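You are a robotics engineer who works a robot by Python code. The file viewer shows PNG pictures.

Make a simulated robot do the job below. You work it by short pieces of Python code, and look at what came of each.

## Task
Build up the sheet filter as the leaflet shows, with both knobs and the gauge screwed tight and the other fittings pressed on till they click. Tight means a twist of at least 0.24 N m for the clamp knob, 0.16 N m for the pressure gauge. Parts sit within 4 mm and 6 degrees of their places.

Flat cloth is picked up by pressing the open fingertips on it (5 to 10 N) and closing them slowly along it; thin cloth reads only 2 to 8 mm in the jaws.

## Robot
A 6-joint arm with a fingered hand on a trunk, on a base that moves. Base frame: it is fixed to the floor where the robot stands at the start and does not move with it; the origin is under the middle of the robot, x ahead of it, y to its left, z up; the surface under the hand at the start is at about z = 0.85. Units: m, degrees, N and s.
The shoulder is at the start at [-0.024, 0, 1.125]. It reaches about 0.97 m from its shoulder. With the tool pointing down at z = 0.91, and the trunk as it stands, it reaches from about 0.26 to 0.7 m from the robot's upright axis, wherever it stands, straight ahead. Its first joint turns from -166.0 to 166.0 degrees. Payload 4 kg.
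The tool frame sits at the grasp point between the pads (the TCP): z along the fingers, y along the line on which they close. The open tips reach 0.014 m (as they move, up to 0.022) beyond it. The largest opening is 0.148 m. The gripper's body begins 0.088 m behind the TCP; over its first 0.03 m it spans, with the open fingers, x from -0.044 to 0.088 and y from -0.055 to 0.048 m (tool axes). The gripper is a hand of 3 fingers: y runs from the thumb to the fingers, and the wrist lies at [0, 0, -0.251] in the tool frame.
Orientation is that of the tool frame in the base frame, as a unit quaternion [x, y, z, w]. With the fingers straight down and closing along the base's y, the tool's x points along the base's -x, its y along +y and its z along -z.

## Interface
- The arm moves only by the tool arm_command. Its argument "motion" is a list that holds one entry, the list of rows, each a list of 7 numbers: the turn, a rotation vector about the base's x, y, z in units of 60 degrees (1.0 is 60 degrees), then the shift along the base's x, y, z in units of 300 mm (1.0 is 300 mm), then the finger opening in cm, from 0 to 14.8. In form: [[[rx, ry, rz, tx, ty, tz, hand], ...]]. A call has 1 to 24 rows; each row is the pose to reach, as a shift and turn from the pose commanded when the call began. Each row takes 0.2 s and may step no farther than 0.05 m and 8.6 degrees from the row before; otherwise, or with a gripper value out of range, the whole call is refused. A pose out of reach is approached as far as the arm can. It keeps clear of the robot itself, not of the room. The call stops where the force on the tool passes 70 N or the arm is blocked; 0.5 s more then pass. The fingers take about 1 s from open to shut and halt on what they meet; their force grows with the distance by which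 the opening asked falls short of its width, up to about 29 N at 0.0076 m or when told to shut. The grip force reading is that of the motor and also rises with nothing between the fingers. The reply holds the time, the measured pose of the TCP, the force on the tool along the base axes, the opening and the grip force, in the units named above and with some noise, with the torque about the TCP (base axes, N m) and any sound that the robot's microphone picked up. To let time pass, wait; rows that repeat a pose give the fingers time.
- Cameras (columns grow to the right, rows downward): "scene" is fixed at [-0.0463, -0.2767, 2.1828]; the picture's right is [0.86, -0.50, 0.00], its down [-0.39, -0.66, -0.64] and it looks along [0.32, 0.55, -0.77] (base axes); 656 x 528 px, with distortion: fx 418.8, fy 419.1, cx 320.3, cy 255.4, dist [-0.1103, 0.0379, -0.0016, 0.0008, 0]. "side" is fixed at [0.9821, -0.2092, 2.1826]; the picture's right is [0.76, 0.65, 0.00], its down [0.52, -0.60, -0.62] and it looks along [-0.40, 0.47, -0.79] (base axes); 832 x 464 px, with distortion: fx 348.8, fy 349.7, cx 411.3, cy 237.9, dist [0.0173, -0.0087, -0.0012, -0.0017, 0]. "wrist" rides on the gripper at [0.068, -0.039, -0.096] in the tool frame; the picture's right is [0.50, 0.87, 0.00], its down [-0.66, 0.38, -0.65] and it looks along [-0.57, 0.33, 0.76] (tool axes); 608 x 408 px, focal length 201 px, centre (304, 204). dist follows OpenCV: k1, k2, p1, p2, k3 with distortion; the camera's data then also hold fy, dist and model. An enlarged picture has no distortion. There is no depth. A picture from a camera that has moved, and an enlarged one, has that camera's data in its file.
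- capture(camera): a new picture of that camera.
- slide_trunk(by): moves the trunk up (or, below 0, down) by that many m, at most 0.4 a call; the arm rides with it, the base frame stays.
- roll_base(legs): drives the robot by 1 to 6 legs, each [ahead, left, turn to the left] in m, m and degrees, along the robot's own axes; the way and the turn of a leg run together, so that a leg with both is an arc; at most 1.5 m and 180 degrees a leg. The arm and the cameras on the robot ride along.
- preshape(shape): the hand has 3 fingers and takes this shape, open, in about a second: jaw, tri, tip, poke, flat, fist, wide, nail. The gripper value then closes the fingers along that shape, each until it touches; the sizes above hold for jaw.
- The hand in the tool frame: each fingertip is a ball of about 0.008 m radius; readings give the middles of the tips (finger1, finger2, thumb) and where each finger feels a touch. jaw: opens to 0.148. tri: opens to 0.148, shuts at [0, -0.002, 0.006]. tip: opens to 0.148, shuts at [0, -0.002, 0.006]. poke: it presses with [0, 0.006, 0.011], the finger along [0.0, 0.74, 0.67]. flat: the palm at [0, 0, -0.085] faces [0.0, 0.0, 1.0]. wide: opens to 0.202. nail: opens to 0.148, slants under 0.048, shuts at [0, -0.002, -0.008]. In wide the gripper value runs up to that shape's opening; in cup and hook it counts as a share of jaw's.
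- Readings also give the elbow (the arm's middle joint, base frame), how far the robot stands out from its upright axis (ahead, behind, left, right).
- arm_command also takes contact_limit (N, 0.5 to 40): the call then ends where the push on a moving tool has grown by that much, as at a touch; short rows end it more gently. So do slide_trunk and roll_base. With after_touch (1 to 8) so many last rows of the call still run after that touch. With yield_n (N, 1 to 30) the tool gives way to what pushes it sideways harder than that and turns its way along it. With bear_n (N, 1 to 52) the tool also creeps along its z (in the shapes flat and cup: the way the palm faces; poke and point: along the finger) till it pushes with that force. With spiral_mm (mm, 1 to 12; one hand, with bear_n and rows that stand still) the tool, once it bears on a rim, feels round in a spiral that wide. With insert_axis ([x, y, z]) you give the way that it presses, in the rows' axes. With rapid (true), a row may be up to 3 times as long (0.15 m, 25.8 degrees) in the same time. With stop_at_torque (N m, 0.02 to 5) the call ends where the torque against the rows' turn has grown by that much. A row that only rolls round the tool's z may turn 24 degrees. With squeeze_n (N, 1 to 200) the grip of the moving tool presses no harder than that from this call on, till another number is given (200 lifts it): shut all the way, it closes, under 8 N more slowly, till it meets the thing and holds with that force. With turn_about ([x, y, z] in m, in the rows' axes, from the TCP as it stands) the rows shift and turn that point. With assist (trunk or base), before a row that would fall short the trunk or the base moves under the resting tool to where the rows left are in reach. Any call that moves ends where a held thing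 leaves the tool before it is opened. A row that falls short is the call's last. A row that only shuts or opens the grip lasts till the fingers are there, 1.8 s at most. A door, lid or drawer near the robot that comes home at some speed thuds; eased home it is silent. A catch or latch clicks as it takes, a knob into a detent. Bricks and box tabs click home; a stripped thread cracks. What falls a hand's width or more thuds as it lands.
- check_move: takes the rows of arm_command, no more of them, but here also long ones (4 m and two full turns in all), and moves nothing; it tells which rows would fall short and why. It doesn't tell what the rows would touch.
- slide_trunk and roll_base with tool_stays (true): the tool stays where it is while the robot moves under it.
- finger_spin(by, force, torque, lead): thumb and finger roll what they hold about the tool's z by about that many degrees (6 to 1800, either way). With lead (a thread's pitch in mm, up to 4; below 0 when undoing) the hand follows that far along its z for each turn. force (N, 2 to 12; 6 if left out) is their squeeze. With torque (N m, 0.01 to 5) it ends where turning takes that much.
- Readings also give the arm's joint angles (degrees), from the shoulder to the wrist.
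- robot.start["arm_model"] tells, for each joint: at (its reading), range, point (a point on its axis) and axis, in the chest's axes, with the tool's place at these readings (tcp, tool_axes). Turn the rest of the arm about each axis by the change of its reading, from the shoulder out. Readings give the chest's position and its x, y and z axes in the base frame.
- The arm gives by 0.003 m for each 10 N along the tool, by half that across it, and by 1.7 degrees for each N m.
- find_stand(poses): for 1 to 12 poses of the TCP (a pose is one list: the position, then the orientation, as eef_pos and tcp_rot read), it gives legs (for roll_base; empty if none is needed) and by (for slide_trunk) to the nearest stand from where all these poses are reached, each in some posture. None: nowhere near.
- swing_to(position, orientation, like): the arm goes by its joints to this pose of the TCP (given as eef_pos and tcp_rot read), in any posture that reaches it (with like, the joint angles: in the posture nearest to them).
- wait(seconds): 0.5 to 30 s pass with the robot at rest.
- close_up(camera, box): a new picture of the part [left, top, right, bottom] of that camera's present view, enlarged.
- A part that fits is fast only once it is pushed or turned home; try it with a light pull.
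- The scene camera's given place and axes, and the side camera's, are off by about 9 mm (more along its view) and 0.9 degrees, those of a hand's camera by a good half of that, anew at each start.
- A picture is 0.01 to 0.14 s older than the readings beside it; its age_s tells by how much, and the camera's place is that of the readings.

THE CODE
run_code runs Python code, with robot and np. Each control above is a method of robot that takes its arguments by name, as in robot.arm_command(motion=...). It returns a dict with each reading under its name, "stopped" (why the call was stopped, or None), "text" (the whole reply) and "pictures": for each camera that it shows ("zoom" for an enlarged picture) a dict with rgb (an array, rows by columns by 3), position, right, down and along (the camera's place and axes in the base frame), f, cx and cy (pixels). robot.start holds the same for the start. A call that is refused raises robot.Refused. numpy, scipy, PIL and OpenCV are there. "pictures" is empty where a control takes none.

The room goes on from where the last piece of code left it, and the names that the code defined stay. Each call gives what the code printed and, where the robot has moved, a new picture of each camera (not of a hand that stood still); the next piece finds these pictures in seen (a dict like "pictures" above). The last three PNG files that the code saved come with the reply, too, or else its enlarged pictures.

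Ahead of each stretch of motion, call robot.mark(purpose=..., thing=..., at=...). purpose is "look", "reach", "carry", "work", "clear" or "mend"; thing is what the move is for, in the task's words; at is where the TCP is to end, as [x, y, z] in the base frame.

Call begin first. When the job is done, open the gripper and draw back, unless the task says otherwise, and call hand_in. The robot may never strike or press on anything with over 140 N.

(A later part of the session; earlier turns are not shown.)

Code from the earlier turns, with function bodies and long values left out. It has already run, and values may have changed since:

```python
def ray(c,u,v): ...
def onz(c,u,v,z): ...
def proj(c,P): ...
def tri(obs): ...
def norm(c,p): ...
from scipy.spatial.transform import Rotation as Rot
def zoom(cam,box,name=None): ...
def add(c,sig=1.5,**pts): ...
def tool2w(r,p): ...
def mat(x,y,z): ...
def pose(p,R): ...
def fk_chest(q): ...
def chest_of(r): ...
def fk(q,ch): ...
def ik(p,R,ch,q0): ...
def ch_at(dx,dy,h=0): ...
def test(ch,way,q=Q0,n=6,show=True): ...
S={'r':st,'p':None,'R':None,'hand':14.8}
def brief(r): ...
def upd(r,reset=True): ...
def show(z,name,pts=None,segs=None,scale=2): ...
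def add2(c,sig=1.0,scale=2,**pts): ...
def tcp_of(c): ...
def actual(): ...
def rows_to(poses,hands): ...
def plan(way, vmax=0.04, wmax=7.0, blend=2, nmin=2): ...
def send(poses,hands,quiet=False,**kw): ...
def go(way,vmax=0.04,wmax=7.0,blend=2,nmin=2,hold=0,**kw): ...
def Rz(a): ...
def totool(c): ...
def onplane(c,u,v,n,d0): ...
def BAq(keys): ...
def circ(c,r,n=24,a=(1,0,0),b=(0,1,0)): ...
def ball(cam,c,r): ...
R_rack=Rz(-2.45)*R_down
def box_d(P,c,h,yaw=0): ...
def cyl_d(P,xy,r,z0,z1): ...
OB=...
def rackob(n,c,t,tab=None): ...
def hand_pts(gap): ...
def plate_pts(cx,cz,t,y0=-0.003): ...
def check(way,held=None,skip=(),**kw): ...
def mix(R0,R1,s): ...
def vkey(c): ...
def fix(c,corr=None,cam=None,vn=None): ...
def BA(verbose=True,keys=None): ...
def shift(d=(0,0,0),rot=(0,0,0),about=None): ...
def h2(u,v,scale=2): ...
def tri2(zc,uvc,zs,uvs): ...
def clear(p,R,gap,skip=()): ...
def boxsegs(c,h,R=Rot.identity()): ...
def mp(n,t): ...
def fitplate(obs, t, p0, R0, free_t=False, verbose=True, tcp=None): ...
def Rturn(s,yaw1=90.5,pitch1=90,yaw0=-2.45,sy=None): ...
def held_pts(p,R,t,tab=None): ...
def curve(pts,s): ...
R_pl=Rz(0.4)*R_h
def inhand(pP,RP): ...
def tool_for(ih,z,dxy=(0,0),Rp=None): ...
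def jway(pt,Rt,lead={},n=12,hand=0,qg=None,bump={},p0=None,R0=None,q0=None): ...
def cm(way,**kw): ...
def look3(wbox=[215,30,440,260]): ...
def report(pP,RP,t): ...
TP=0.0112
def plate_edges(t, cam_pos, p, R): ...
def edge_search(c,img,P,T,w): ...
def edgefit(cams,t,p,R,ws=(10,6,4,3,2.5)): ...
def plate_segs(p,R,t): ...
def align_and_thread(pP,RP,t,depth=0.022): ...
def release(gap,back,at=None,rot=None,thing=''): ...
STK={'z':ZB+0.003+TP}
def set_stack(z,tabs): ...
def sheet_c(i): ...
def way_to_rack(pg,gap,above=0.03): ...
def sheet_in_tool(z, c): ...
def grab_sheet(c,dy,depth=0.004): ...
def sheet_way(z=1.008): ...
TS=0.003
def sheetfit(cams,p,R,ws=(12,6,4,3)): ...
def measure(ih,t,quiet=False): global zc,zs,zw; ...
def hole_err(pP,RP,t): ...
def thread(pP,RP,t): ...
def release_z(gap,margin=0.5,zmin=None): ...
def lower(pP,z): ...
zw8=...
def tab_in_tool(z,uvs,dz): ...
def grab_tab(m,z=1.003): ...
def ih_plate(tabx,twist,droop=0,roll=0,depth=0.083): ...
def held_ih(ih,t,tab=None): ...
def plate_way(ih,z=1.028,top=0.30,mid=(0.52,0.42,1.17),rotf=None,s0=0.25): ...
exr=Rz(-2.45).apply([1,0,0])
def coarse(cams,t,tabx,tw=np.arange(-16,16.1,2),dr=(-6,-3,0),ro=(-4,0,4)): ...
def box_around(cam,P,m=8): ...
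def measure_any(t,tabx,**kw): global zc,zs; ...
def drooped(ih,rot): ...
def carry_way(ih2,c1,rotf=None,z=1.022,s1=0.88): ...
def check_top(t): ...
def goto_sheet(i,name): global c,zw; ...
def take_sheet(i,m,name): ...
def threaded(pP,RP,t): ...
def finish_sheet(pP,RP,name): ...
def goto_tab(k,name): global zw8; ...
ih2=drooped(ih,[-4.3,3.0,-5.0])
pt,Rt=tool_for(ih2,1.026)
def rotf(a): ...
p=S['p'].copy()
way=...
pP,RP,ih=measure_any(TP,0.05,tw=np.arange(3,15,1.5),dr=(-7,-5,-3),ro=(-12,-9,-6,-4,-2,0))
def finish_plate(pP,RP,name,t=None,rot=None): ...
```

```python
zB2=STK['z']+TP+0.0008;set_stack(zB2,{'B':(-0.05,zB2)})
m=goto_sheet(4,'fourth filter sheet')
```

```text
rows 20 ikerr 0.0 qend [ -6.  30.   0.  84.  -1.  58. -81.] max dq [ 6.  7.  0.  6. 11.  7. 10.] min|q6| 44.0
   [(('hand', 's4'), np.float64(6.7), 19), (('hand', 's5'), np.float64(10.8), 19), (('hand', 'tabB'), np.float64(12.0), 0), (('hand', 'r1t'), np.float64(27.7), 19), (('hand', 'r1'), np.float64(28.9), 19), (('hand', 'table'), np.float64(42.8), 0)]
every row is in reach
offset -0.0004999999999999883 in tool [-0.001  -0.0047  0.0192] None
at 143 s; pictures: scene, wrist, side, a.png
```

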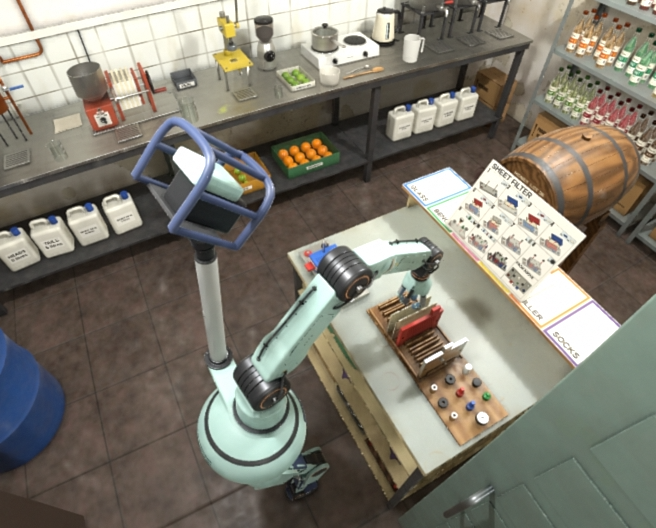

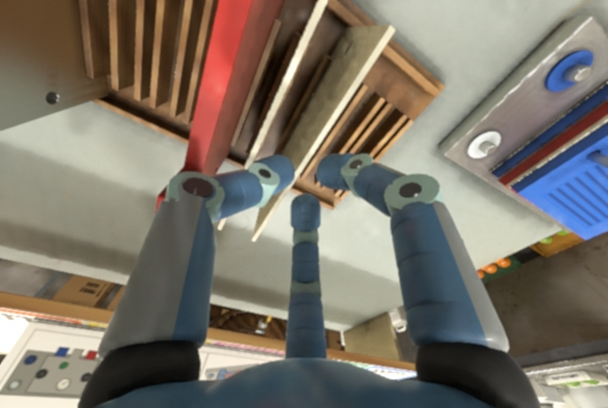

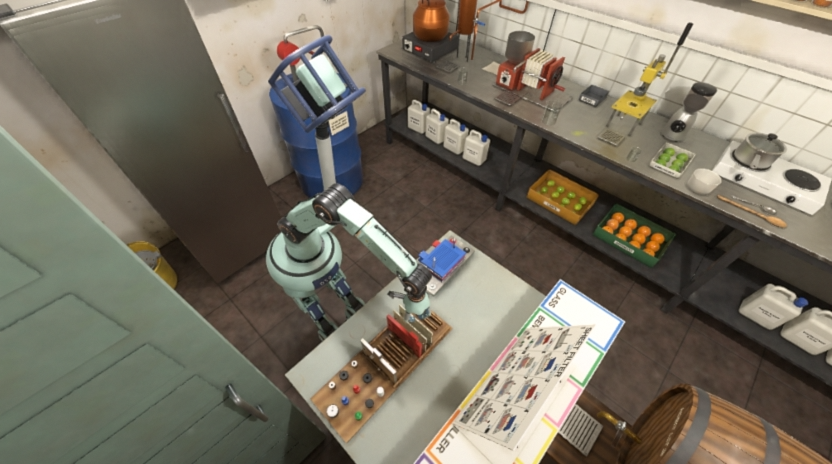

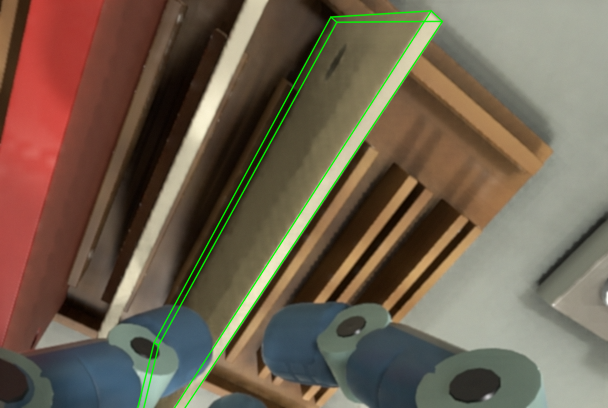

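```python
ih_sheet=(np.array([0.0,-0.002,0.0558]),Rot.from_rotvec(np.radians([-0.9,0.9,0])))
pP,RP=take_sheet(4,m,'fourth filter sheet')
```

```text
t: 145.7 | eef_pos: [0.6197, 0.2345, 0.9754] | tcp_rot: [0.02, 1.0, -0.001, 0.0] | wrist_force: [-0.8, -0.1, -0.9] | torque: [-0.03, 0.01, 0.0] | finger_gap: 0.0032 | gripper_force: 29.1 | fingertips: [[0.0055, 0.0038, 0.0046], [-0.0052, 0.0036, 0.0047], [-0.0006, -0.0099, 0.0052]] | touch: [-, -, [0.0001, -0.0048, 0.0052]] | joint angles: [-5.9, 31.7, 0.0, 85.3, -1.1, 55.4, -81.3] | joints allow a turn about the tool's z of: [250.0, -90.0] | robot x, y, heading: [0.071, 0.1769, 0.1]
  actual [0.62   0.2346 0.9752] err mm [ 1.2  0.  -0.4] deg [-0.06 -0.05  0.22] stopped: None
rows 22 ikerr 0.0 qend [ -66.   47.    0.  121. -116.   94.  -11.] max dq [5. 6. 0. 4. 9. 6. 6.] min|q6| 55.0
   [(('hand', 's5'), np.float64(2.9), 0), (('held', 'table'), np.float64(11.5), 0), (('held', 'rodR'), np.float64(15.4), 21), (('held', 'rodL'), np.float64(15.5), 21), (('hand', 'r1'), np.float64(22.4), 0), (('hand', 'r1t'), np.float64(24.1), 0)]
every row is in reach
t: 150.3 | eef_pos: [0.4488, 0.5565, 1.0035] | tcp_rot: [-0.503, 0.491, -0.499, 0.508] | wrist_force: [0.6, 0.3, -0.3] | torque: [0.01, -0.01, 0.03] | finger_gap: 0.0034 | gripper_force: 29.1 | fingertips: [[0.0055, 0.0038, 0.0046], [-0.0043, 0.0042, 0.0049], [-0.0006, -0.0099, 0.0052]] | touch: [-, -, [-0.0001, -0.006, 0.0051]] | joint angles: [-66.3, 47.0, 0.0, 121.3, -115.9, 93.2, -11.0] | joints allow a turn about the tool's z of: [180.0, -160.0] | robot x, y, heading: [0.071, 0.1769, 0.1]
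  actual [0.4477 0.5563 1.0045] err mm [-1.3  0.4 -0.6] deg [-0.27  0.23 -0.23] stopped: None
sheetfit n 324 inl 0.9 bias [0.07 0.34] centre [0.5033 0.5566 1.0089]
   hRb minus rod mm [-1.7 -0.6 17. ]
   hLb minus rod mm [-1.1 -0.5 14.5]
   tilt deg [-1.03 -0.02 -0.21]
at 150 s; pictures: scene, wrist, side, b.png, c.png
```

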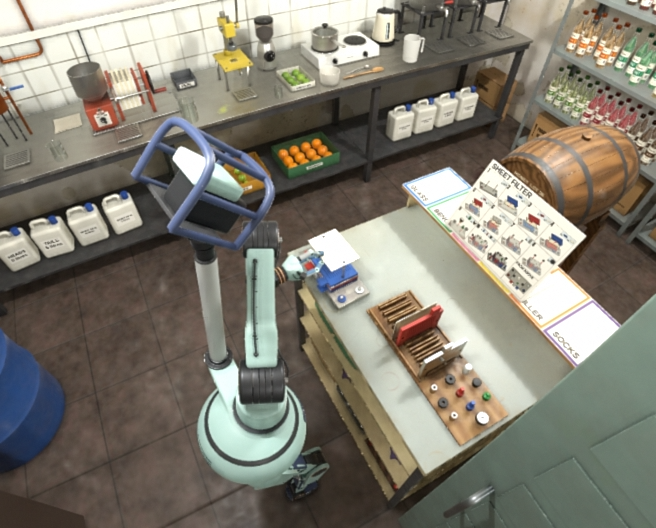

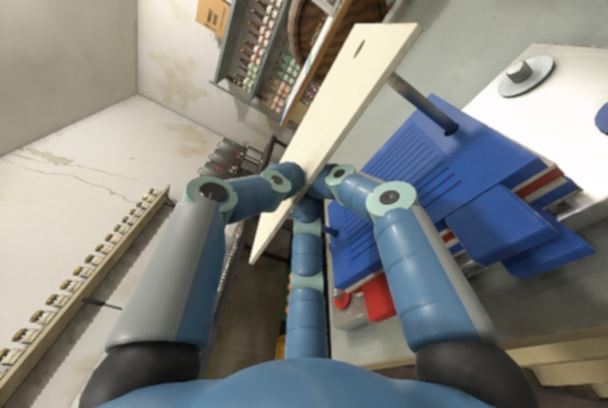

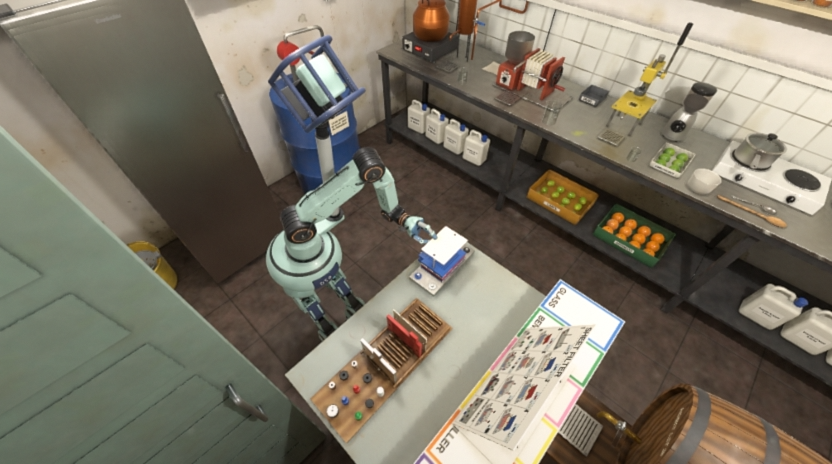

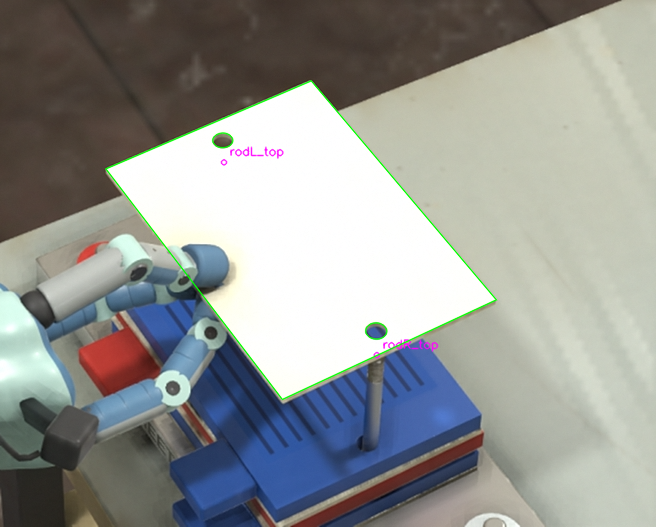

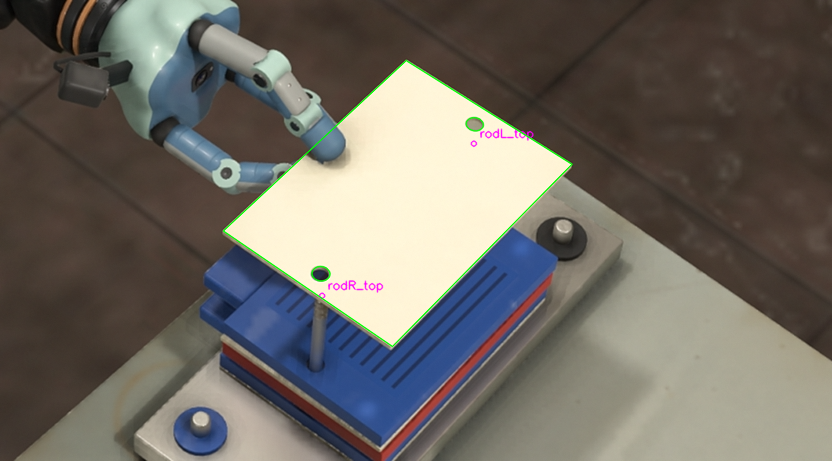

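```python
finish_sheet(pP,RP,'fourth filter sheet')
check_top(TS)
```

```text
sheetfit n 322 inl 0.93 bias [0.03 0.23] centre [0.5049 0.5577 0.9975]
   hRb minus rod mm [-0.2  0.5  4.6]
   hLb minus rod mm [0.4 0.6 4.3]
   tilt deg [-0.15 -0.28 -0.22]
t: 152.9 | eef_pos: [0.4515, 0.5576, 0.9799] | tcp_rot: [-0.502, 0.494, -0.492, 0.512] | wrist_force: [0.2, 0.0, -0.3] | torque: [0.01, 0.01, -0.01] | finger_gap: 0.0037 | gripper_force: 28.6 | fingertips: [[0.0055, 0.0038, 0.0046], [-0.0043, 0.0042, 0.0049], [-0.0006, -0.0099, 0.0052]] | touch: [-, -, [0.0005, -0.0049, 0.0048]] | joint angles: [-65.5, 50.5, 0.0, 120.0, -117.1, 93.9, -8.0] | joints allow a turn about the tool's z of: [180.0, -160.0] | robot x, y, heading: [0.071, 0.1769, 0.1]
  actual [0.4491 0.5555 0.9811] err mm [-1.3 -0.1  0.6] deg [-0.45 -0.04 -0.07] stopped: None
sheetfit n 317 inl 0.82 bias [-0.02  0.26] centre [0.5056 0.5572 0.9848]
   hRb minus rod mm [ 1.1  0.  -8.3]
   hLb minus rod mm [ 0.5  0.1 -8.2]
   tilt deg [0.   0.03 0.25]
release 0.9570000000000036
t: 154.2 | eef_pos: [0.451, 0.5564, 0.956] | tcp_rot: [-0.502, 0.494, -0.492, 0.512] | wrist_force: [0.0, -0.1, -0.1] | torque: [-0.01, -0.01, 0.0] | finger_gap: 0.0037 | gripper_force: 28.6 | fingertips: [[0.0055, 0.0038, 0.0046], [-0.0043, 0.0042, 0.0049], [-0.0006, -0.0099, 0.0052]] | touch: [-, -, [-0.0008, -0.0056, 0.0048]] | joint angles: [-65.1, 54.2, 0.0, 118.4, -117.3, 94.8, -6.2] | joints allow a turn about the tool's z of: [170.0, -160.0] | robot x, y, heading: [0.071, 0.1769, 0.1]
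  actual [0.4511 0.5562 0.9567] err mm [ 1.2  0.5 -0.3] deg [-0.44  0.16 -0.05] stopped: None
every row is in reach
t: 157.0 | eef_pos: [0.4147, 0.5547, 0.9611] | tcp_rot: [-0.503, 0.494, -0.49, 0.513] | wrist_force: [-0.4, 0.2, -0.2] | torque: [0.01, -0.02, 0.02] | finger_gap: 0.0173 | gripper_force: 0.0 | fingertips: [[0.0155, 0.008, 0.0055], [-0.014, 0.0085, 0.006], [0.0005, -0.0176, 0.0054]] | joint angles: [-69.9, 53.8, 0.0, 120.9, -112.5, 96.1, -4.4] | joints allow a turn about the tool's z of: [170.0, -160.0] | robot x, y, heading: [0.071, 0.1769, 0.1]
  actual [0.4129 0.5555 0.9612] err mm [-1.9 -0.1  0.2] deg [-0.41  0.1   0.02] stopped: None
sheetfit n 263 inl 0.94 bias [0.01 0.31] centre [0.504  0.5565 0.9215]
off mm [-0.8 -0.7  0.5] tilt [-0.07  0.08 -0.06]
at 157 s; pictures: scene, wrist, side, b.png, c.png, a.png
```

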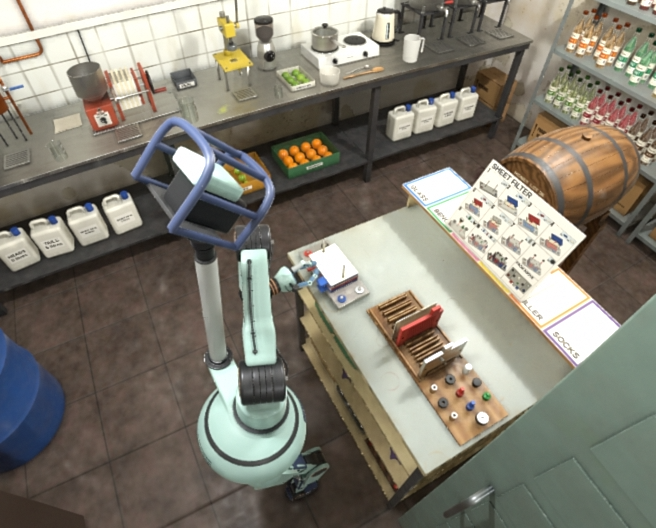

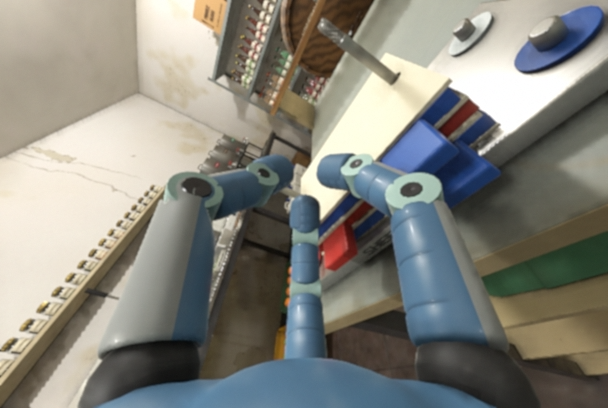

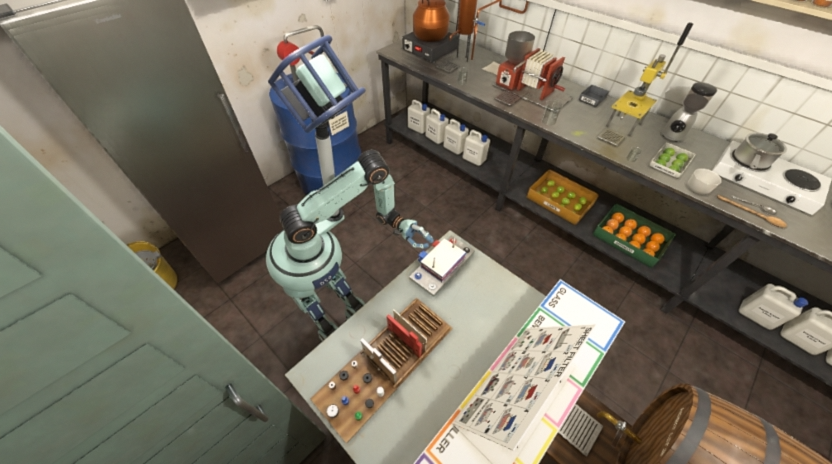

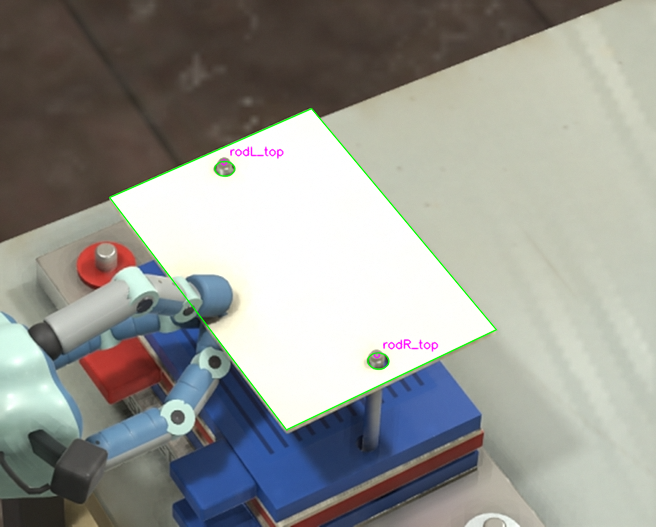

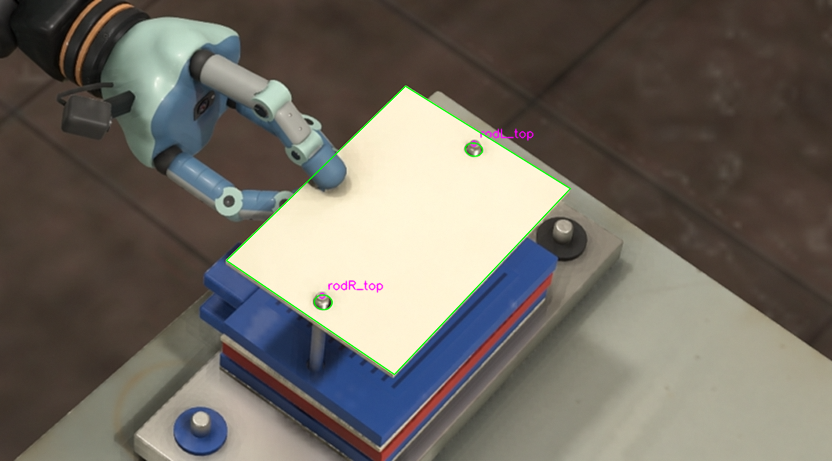

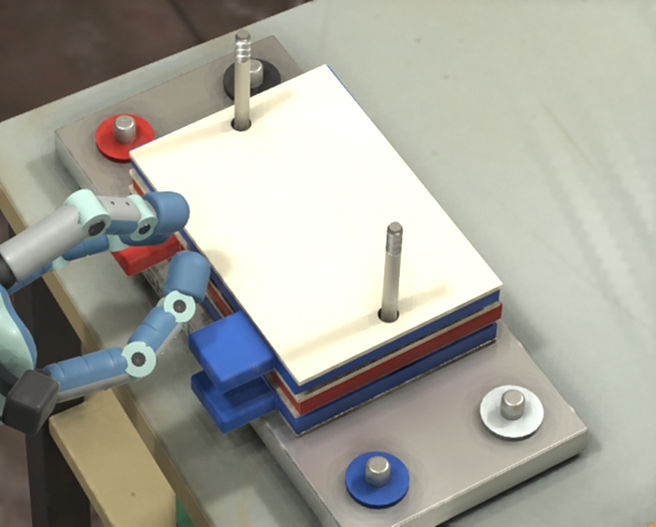

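```python
set_stack(zB2+TS+0.0004,{})
goto_tab('r1t','second red plate')
```

```text
rows 19 ikerr 0.0 qend [  1.  35.   0.  68.   0.  69. -88.] max dq [ 7.  6.  0.  9. 11.  7. 11.] min|q6| 46.0
   [(('hand', 'r1t'), np.float64(14.4), 18), (('hand', 'tabB'), np.float64(21.7), 0), (('hand', 'stack'), np.float64(34.3), 0), (('hand', 'tabR'), np.float64(37.9), 0), (('hand', 'r1'), np.float64(45.3), 18), (('hand', 's5'), np.float64(46.8), 18)]
every row is in reach
t: 161.2 | eef_pos: [0.6669, 0.1738, 1.0396] | tcp_rot: [0.022, 1.0, 0.0, -0.001] | wrist_force: [-0.8, 0.4, 0.3] | torque: [-0.01, 0.0, -0.02] | finger_gap: 0.0254 | gripper_force: 0.0 | fingertips: [[0.0182, 0.0117, 0.0059], [-0.0189, 0.0112, 0.0052], [-0.0005, -0.0209, 0.0055]] | joint angles: [0.5, 34.7, 0.0, 68.4, 0.1, 69.4, -88.1] | joints allow a turn about the tool's z of: [260.0, -80.0] | robot x, y, heading: [0.071, 0.1769, 0.1]
  actual [0.6652 0.1719 1.0396] err mm [-0.6 -0.7  1. ] deg [-0.02  0.07 -0.09] stopped: None
at 161 s; pictures: scene, wrist, side, a.png
```

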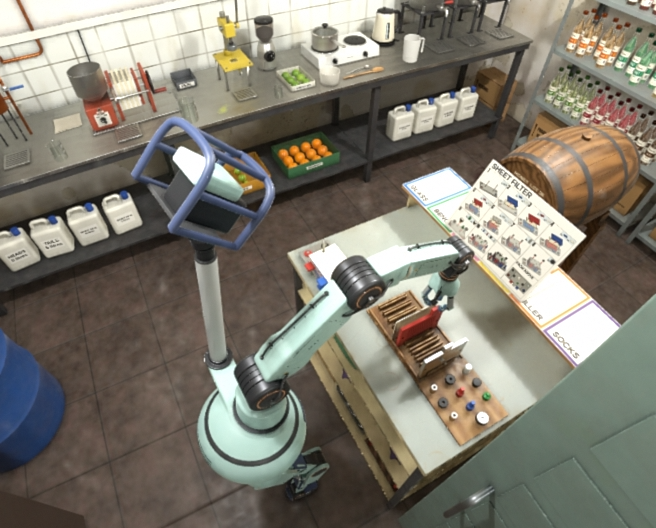

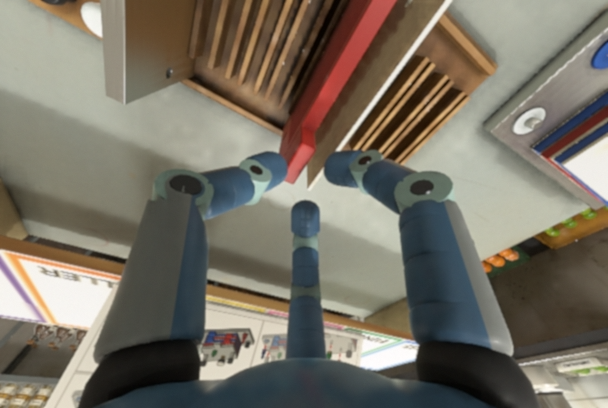

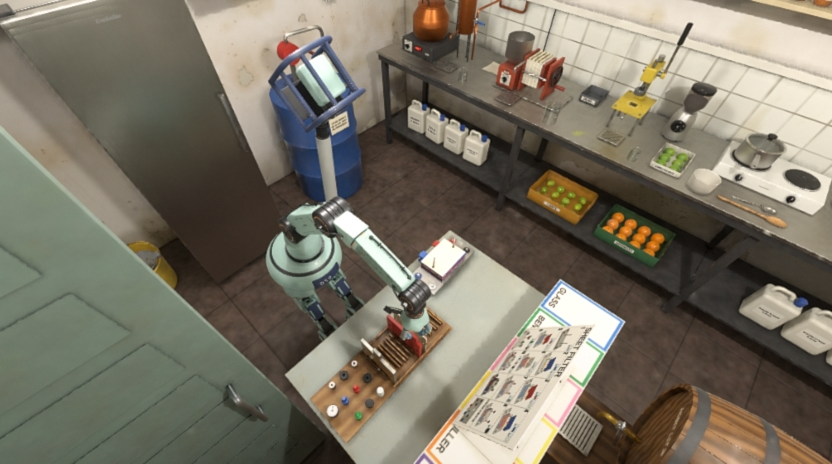

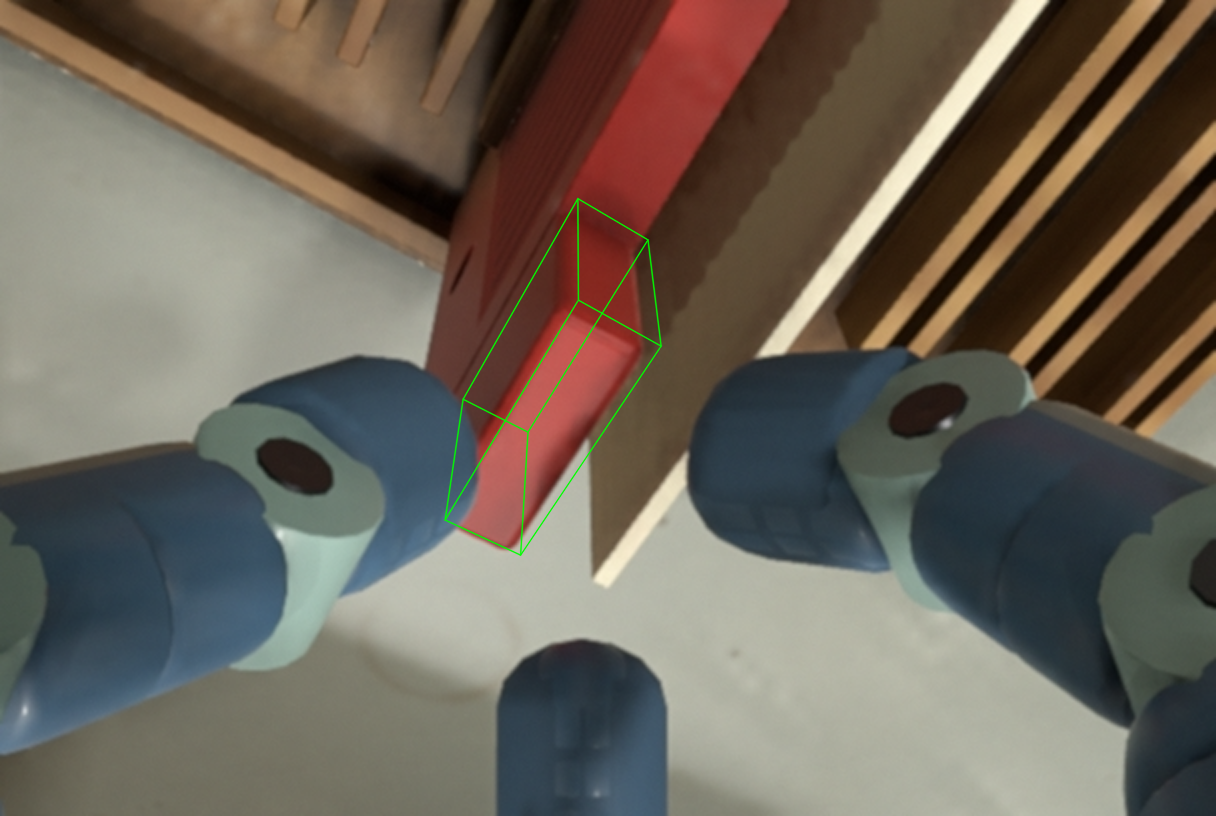

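```python
m=tab_in_tool(zw8,[(564,303),(647,349),(512,554),(444,523)],0.028)
r=grab_tab(m)
if not r['stopped'] and 0.012<r['finger_gap']<0.02:
    for k in('r1','r1t'): OB.pop(k)
    robot.mark(purpose='carry',thing='second red plate',at=[0.4215,0.603,0.926])
    p=S['p'].copy()
    way=[(p+[0,0,0.04],R_rack,0),(p-exr*0.035+[0,0,0.175],R_rack,0)]
    if cm(way,vmax=0.027):
        r=go(way,vmax=0.027)
        pP,RP,ih=measure_any(TP,-0.05,tw=np.arange(-14,0,2))
        ih2=drooped(ih,[-4.1,3,9.0])
        way=carry_way(ih2,[0.58,0.33,1.20],z=1.024)
        check(way,held_ih(ih,TP,-0.05),wmax=6.5,vmax=0.035,blend=0);check(way,held_ih(drooped(ih2,[-1,0,4]),TP,-0.05),wmax=6.5,vmax=0.035,blend=0)
        ok=cm(way,wmax=6.5,vmax=0.035,blend=0)
```

```text
[[ 15.7 -10.9  28. ]
 [ 15.7   0.1  28. ]
 [-17.4   0.3  28. ]
 [-17.5  -9.5  28. ]] [-0.9 -5.  28. ]
t: 164.4 | eef_pos: [0.6666, 0.1733, 1.0021] | tcp_rot: [0.022, 1.0, -0.001, 0.0] | wrist_force: [-0.5, -0.2, 0.2] | mean force: [0.09, 0.21, 0.11] | torque: [-0.01, 0.06, -0.01] | finger_gap: 0.0143 | gripper_force: 29.0 | fingertips: [[0.0112, 0.0063, 0.0035], [-0.0058, 0.0059, 0.0059], [0.0002, -0.0174, 0.0064]] | touch: [[0.011, -0.0002, 0.0036], [-0.0059, 0.0001, 0.0056], [-0.0002, -0.0123, 0.0061]] | joint angles: [0.4, 36.6, 0.0, 71.2, 0.0, 64.6, -88.0] | joints allow a turn about the tool's z of: [260.0, -80.0] | robot x, y, heading: [0.071, 0.1769, 0.1]
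  actual [0.6652 0.1721 1.0026] err mm [-1.5 -0.6 -0.4] deg [-0.11  0.09  0.04] stopped: None
every row is in reach
t: 166.7 | eef_pos: [0.6305, 0.1738, 1.1791] | tcp_rot: [0.021, 1.0, 0.0, 0.001] | wrist_force: [0.0, -0.5, -2.0] | torque: [0.04, -0.07, 0.0] | finger_gap: 0.0143 | gripper_force: 29.3 | fingertips: [[0.0067, 0.0058, 0.0019], [-0.0025, 0.0049, 0.0037], [0.0005, -0.0163, 0.0053]] | touch: [-, -, [0.0003, -0.0126, 0.0054]] | joint angles: [0.5, 25.0, 0.0, 62.3, 0.0, 85.0, -88.0] | joints allow a turn about the tool's z of: [260.0, -80.0] | robot x, y, heading: [0.071, 0.1769, 0.1]
  actual [0.6306 0.1723 1.1781] err mm [-1.2 -1.9  0.1] deg [-0.15 -0.11  0.02] stopped: None
coarse 12.389961387243394 (np.int64(-2), 0, -4, 0.082)
edgefit n 416 inl 0.79 centre [0.5888 0.168  1.0916]
in hand [42.6 -8.1 86.4] [-0.7 -6.  -2.2]
rows 22 ikerr 0.0 qend [ -72.   51.    0.  111. -108.   97.  -24.] max dq [5. 4. 0. 6. 8. 5. 6.] min|q6| 62.0
   [(('held', 'rodL'), np.float64(26.5), 21), (('held', 's5'), np.float64(28.2), 6), (('held', 'rodR'), np.float64(49.7), 21), (('hand', 'rodL'), np.float64(66.5), 21), (('hand', 'stack'), np.float64(70.6), 21), (('hand', 'tabR'), np.float64(75.6), 21)]
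rows 22 ikerr 0.0 qend [ -72.   51.    0.  111. -108.   97.  -24.] max dq [5. 4. 0. 6. 8. 5. 6.] min|q6| 62.0
   [(('held', 'rodR'), np.float64(16.4), 21), (('held', 'rodL'), np.float64(26.5), 21), (('held', 's5'), np.float64(32.7), 4), (('hand', 'rodL'), np.float64(66.5), 21), (('hand', 'stack'), np.float64(70.6), 21), (('hand', 'tabR'), np.float64(75.6), 21)]
every row is in reach
at 167 s; pictures: scene, wrist, side, b.png, c.png
```

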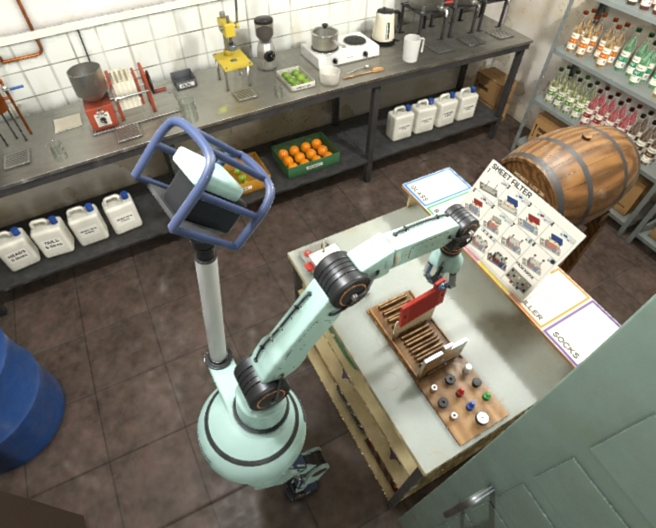

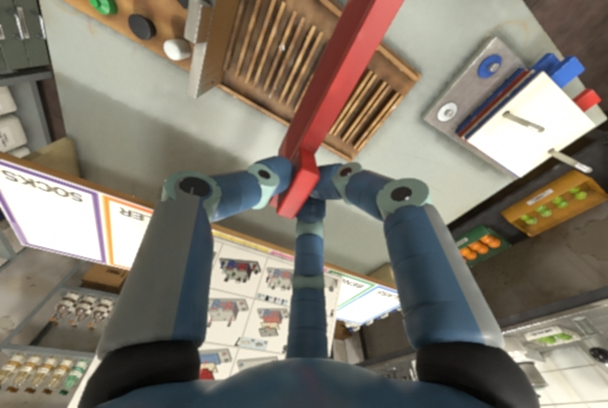

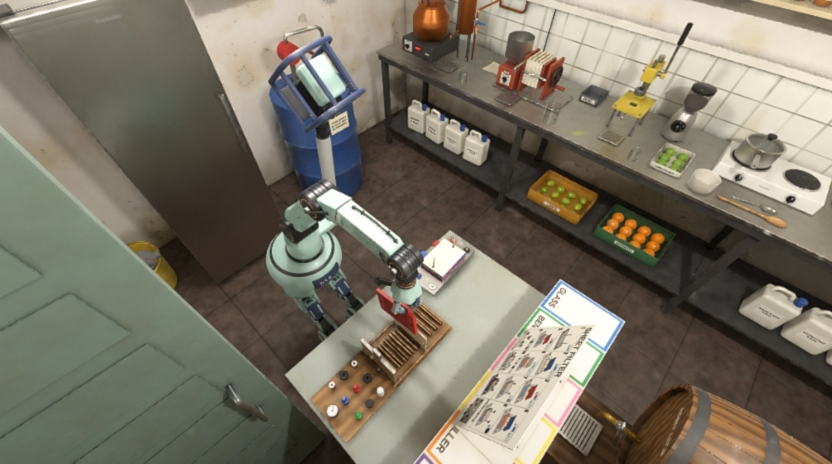

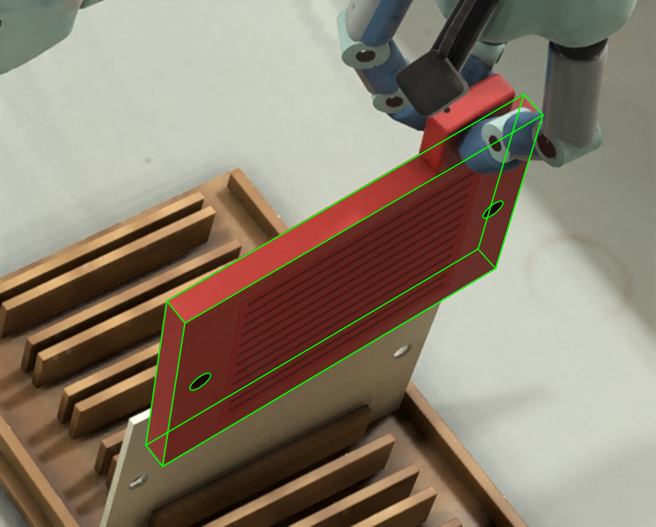

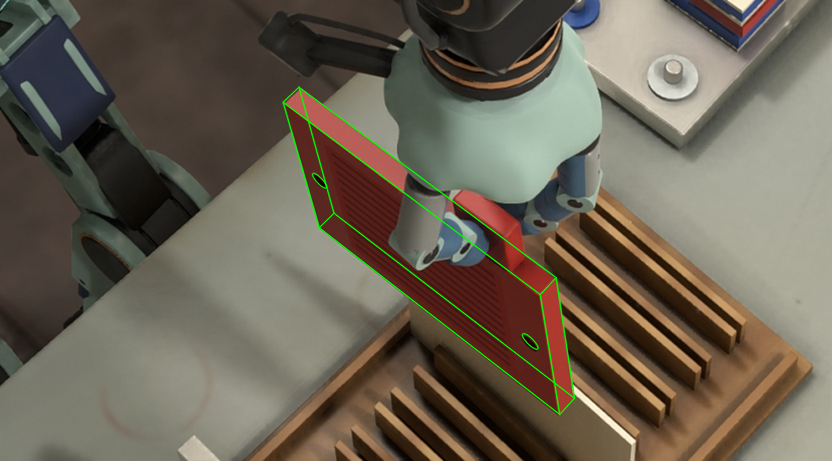

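```python
ih2=drooped(ih,[-4.1,2,6.5])
way=carry_way(ih2,[0.58,0.33,1.20],z=1.026)
if cm(way,wmax=6.5,vmax=0.035,blend=0):
    r=go(way,wmax=6.5,vmax=0.035,blend=0,hold=1)
    pP,RP,ih=measure_any(TP,-0.05,tw=np.arange(-10,2,1.5),dr=(-7,-5,-3),ro=(0,2,4,6,8,10,12));report(pP,RP,TP)
```

```text
every row is in reach
t: 171.7 | eef_pos: [0.4251, 0.6093, 1.0182] | tcp_rot: [0.484, -0.476, 0.554, -0.482] | wrist_force: [0.4, -0.5, -3.1] | torque: [0.09, 0.17, 0.0] | finger_gap: 0.0143 | gripper_force: 29.3 | fingertips: [[0.0067, 0.0055, 0.0019], [-0.0025, 0.0049, 0.0037], [0.0005, -0.0163, 0.0053]] | touch: [-, -, [-0.0001, -0.0119, 0.0045]] | joint angles: [-72.5, 51.4, 0.0, 109.1, -107.1, 96.8, -23.1] | joints allow a turn about the tool's z of: [190.0, -150.0] | robot x, y, heading: [0.071, 0.1769, 0.1]
  actual [0.4226 0.6082 1.0183] err mm [-0.7  1.  -0. ] deg [-0.14  0.15 -0.02] stopped: None
coarse 18.09705859931792 (np.float64(-5.5), -5, 2, 0.082)
edgefit n 436 inl 0.97 centre [0.5065 0.5596 1.0263]
in hand [42.5  2.2 86.2] [-4.8 -4.6  2.9]
   hRb minus rod mm [ 2.2  2.2 31.1]
   hLb minus rod mm [ 1.1  2.3 27.2]
   tilt deg [-1.59  0.37  0.44]
at 172 s; pictures: scene, wrist, side, b.png, c.png
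```

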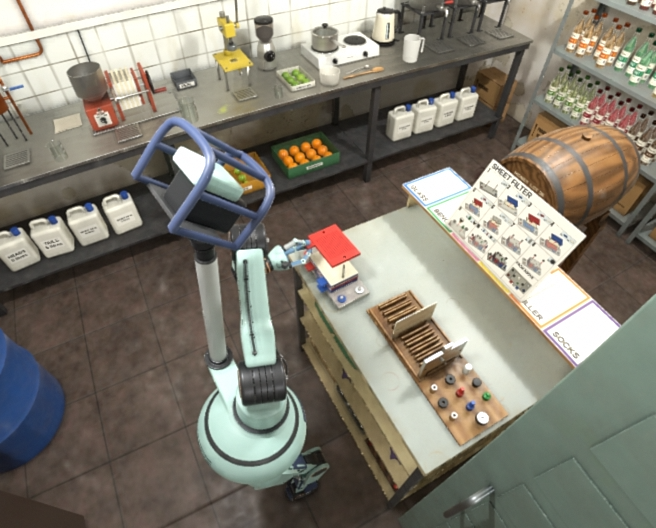

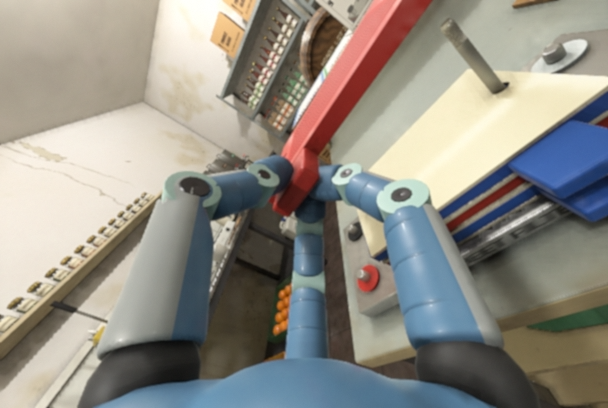

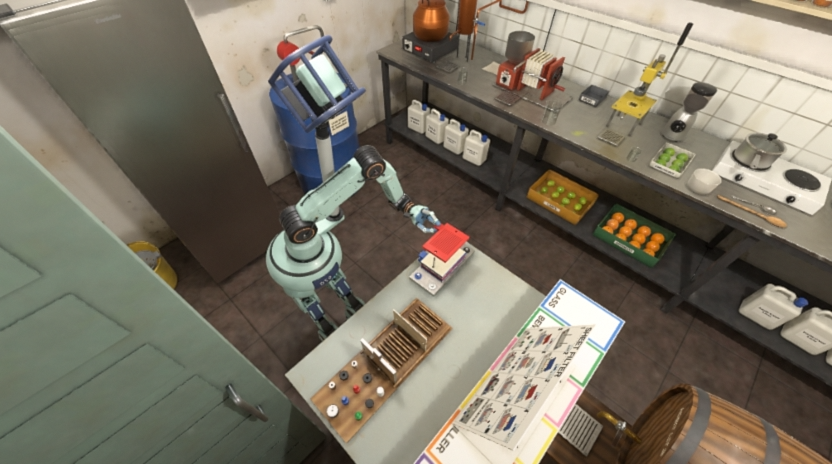

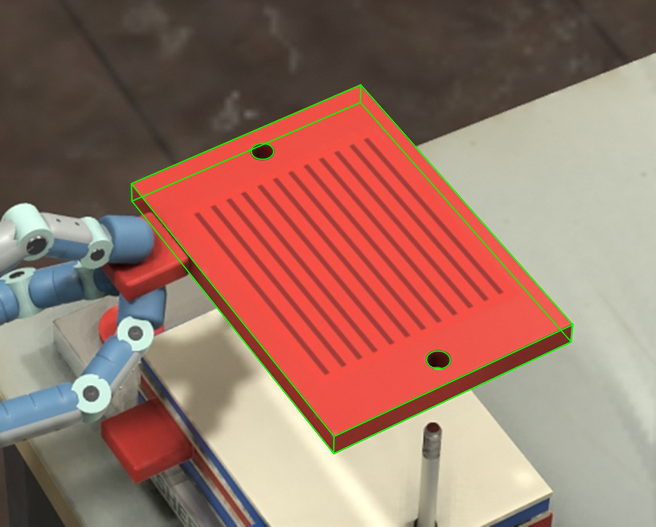

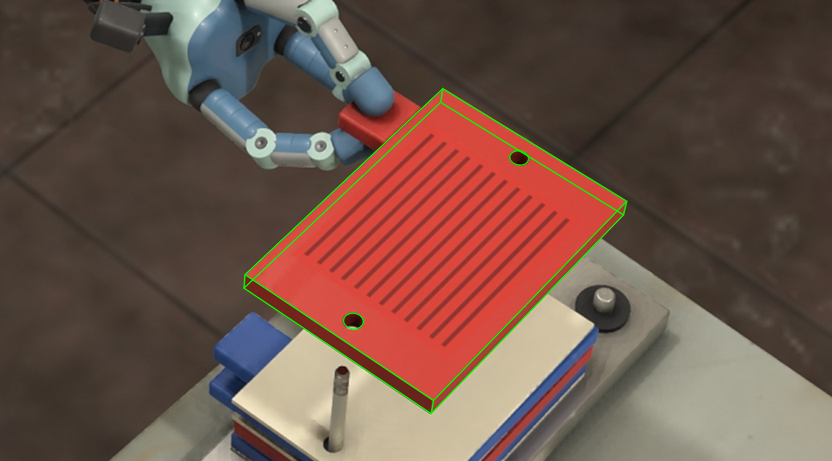

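```python
_rz=release_z
def release_z(gap,margin=0.5): return max(_rz(gap,margin),_rz(0.3,margin))
finish_plate(pP,RP,'second red plate')
```

```text
every row is in reach
edgefit n 436 inl 0.96 centre [0.5029 0.5559 1.0027]
   hRb minus rod mm [-2.3 -1.3  5.7]
   hLb minus rod mm [-1.5 -1.2  5.3]
   tilt deg [-0.21 -0.13 -0.33]
t: 175.2 | eef_pos: [0.4237, 0.6066, 0.9717] | tcp_rot: [0.471, -0.486, 0.549, -0.489] | wrist_force: [0.2, 0.6, -1.3] | torque: [0.05, 0.13, 0.02] | finger_gap: 0.0143 | gripper_force: 28.7 | fingertips: [[0.0067, 0.0055, 0.0019], [-0.0025, 0.0049, 0.0037], [0.0005, -0.0163, 0.0053]] | touch: [-, -, [-0.0001, -0.012, 0.0052]] | joint angles: [-71.8, 58.1, 0.0, 105.8, -106.8, 98.0, -17.7] | joints allow a turn about the tool's z of: [190.0, -150.0] | robot x, y, heading: [0.071, 0.1769, 0.1]
  actual [0.4239 0.6062 0.972 ] err mm [ 0.1 -0.5 -0. ] deg [ 0.11 -0.09 -0.37] stopped: None
edgefit n 436 inl 0.92 centre [0.5053 0.5562 0.9794]
   hRb minus rod mm [  0.   -0.9 -18.5]
   hLb minus rod mm [  1.1  -0.8 -17.1]
   tilt deg [ 0.5   0.16 -0.4 ]
release 0.9270000000000069 seat 0.9206039206808428
t: 177.5 | eef_pos: [0.4231, 0.6077, 0.9263] | tcp_rot: [0.471, -0.486, 0.55, -0.49] | wrist_force: [-0.6, -0.5, -1.1] | torque: [0.1, 0.14, 0.01] | finger_gap: 0.0143 | gripper_force: 29.6 | fingertips: [[0.0067, 0.0055, 0.0019], [-0.0025, 0.0049, 0.0037], [0.0005, -0.0163, 0.0053]] | touch: [-, [-0.0166, 0.0218, -0.0117], [-0.0004, -0.0112, 0.0056]] | joint angles: [-71.2, 64.7, 0.0, 101.7, -107.0, 98.6, -15.3] | joints allow a turn about the tool's z of: [180.0, -150.0] | robot x, y, heading: [0.071, 0.1769, 0.1]
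  actual [0.4223 0.6083 0.926 ] err mm [-1.1  0.9 -1. ] deg [-0.07 -0.05 -0.31] stopped: None
every row is in reach
t: 180.1 | eef_pos: [0.3821, 0.6091, 0.9312] | tcp_rot: [0.474, -0.483, 0.548, -0.491] | wrist_force: [0.3, -0.1, -0.2] | torque: [-0.02, 0.0, -0.01] | finger_gap: 0.0269 | gripper_force: 0.1 | fingertips: [[0.0191, 0.0098, 0.0057], [-0.0186, 0.0097, 0.0058], [-0.0003, -0.0217, 0.0064]] | joint angles: [-75.9, 64.2, 0.0, 104.3, -102.7, 100.0, -13.5] | joints allow a turn about the tool's z of: [180.0, -150.0] | robot x, y, heading: [0.071, 0.1769, 0.1]
  actual [0.3808 0.6081 0.9292] err mm [-2.6  0.7 -1.8] deg [-0.07  0.02  0.2 ] stopped: None
edgefit n 419 inl 0.94 centre [0.5047 0.5569 0.9295]
off mm [-0.1 -0.3  1. ] tilt [-0.09  0.25  0.7 ]
at 180 s; pictures: scene, wrist, side, b.png, c.png, a.png
```

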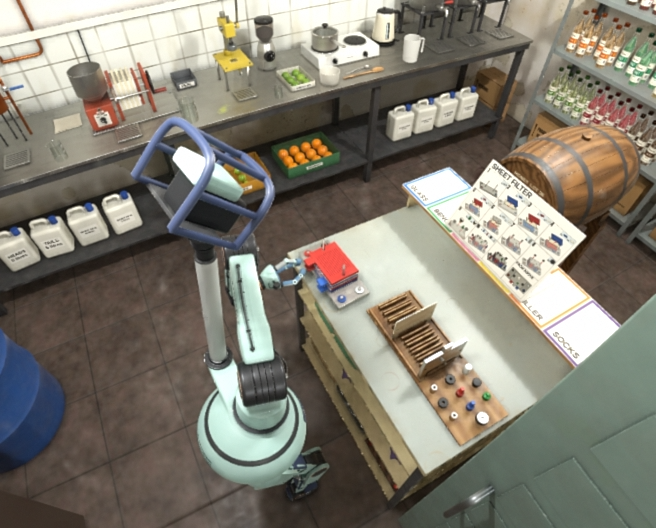

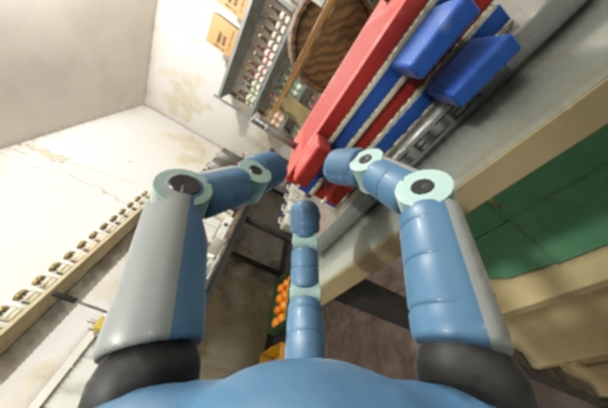

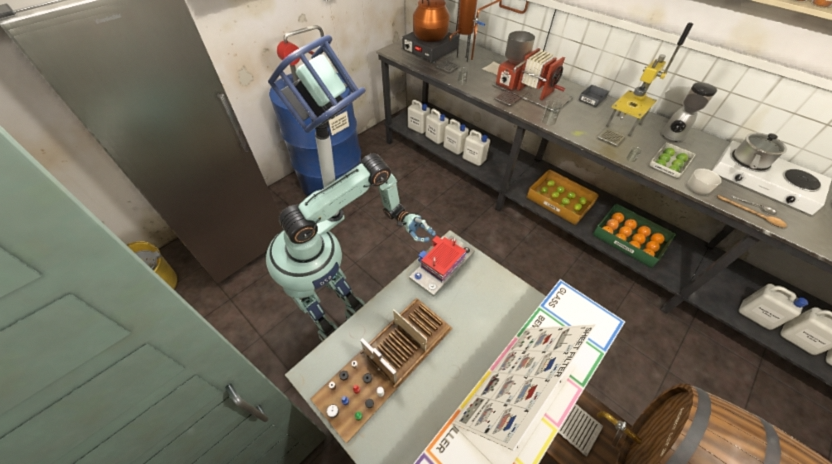

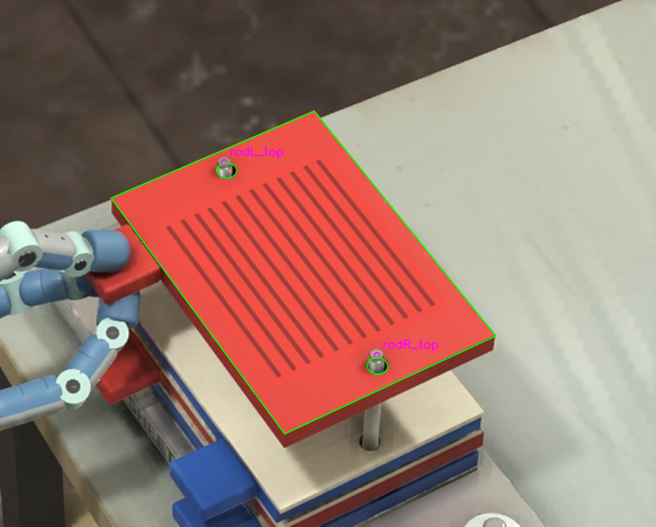

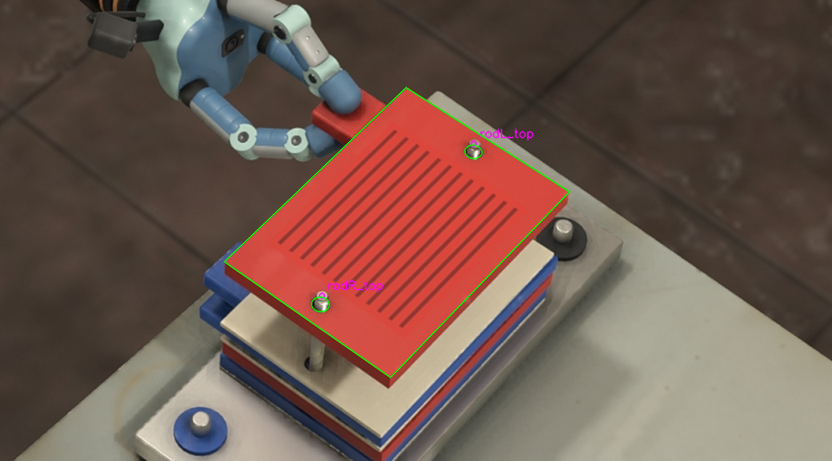

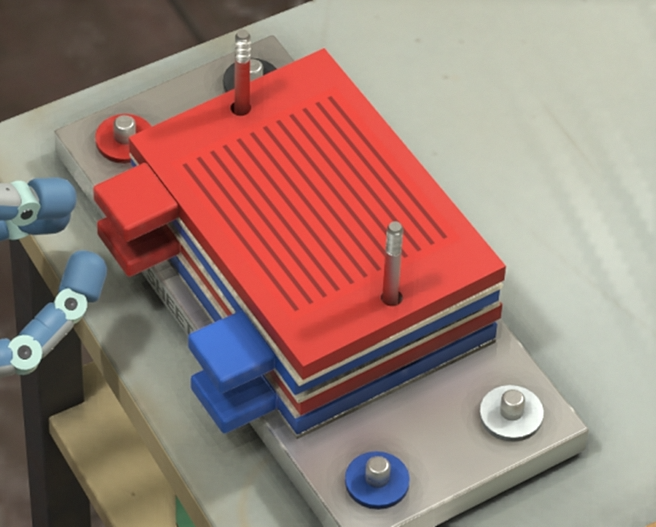

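```python
zR2=STK['z']+TP+0.001;set_stack(zR2,{'R':(0.05,zR2)})
m=goto_sheet(5,'fifth filter sheet')
```

```text
rows 20 ikerr 0.0 qend [ -3.  30.   0.  85.  -0.  58. -85.] max dq [ 7.  6.  0.  6. 10.  5.  9.] min|q6| 49.0
   [(('hand', 's5'), np.float64(6.7), 19), (('hand', 'tabR'), np.float64(12.2), 0), (('hand', 'stack'), np.float64(43.5), 1), (('hand', 'tabB'), np.float64(54.3), 1), (('hand', 'table'), np.float64(58.9), 0), (('hand', 'base'), np.float64(59.4), 0)]
every row is in reach
offset 1.3010426069826053e-17 in tool [ 0.0001 -0.0044  0.0208] None
at 184 s; pictures: scene, wrist, side, a.png
```

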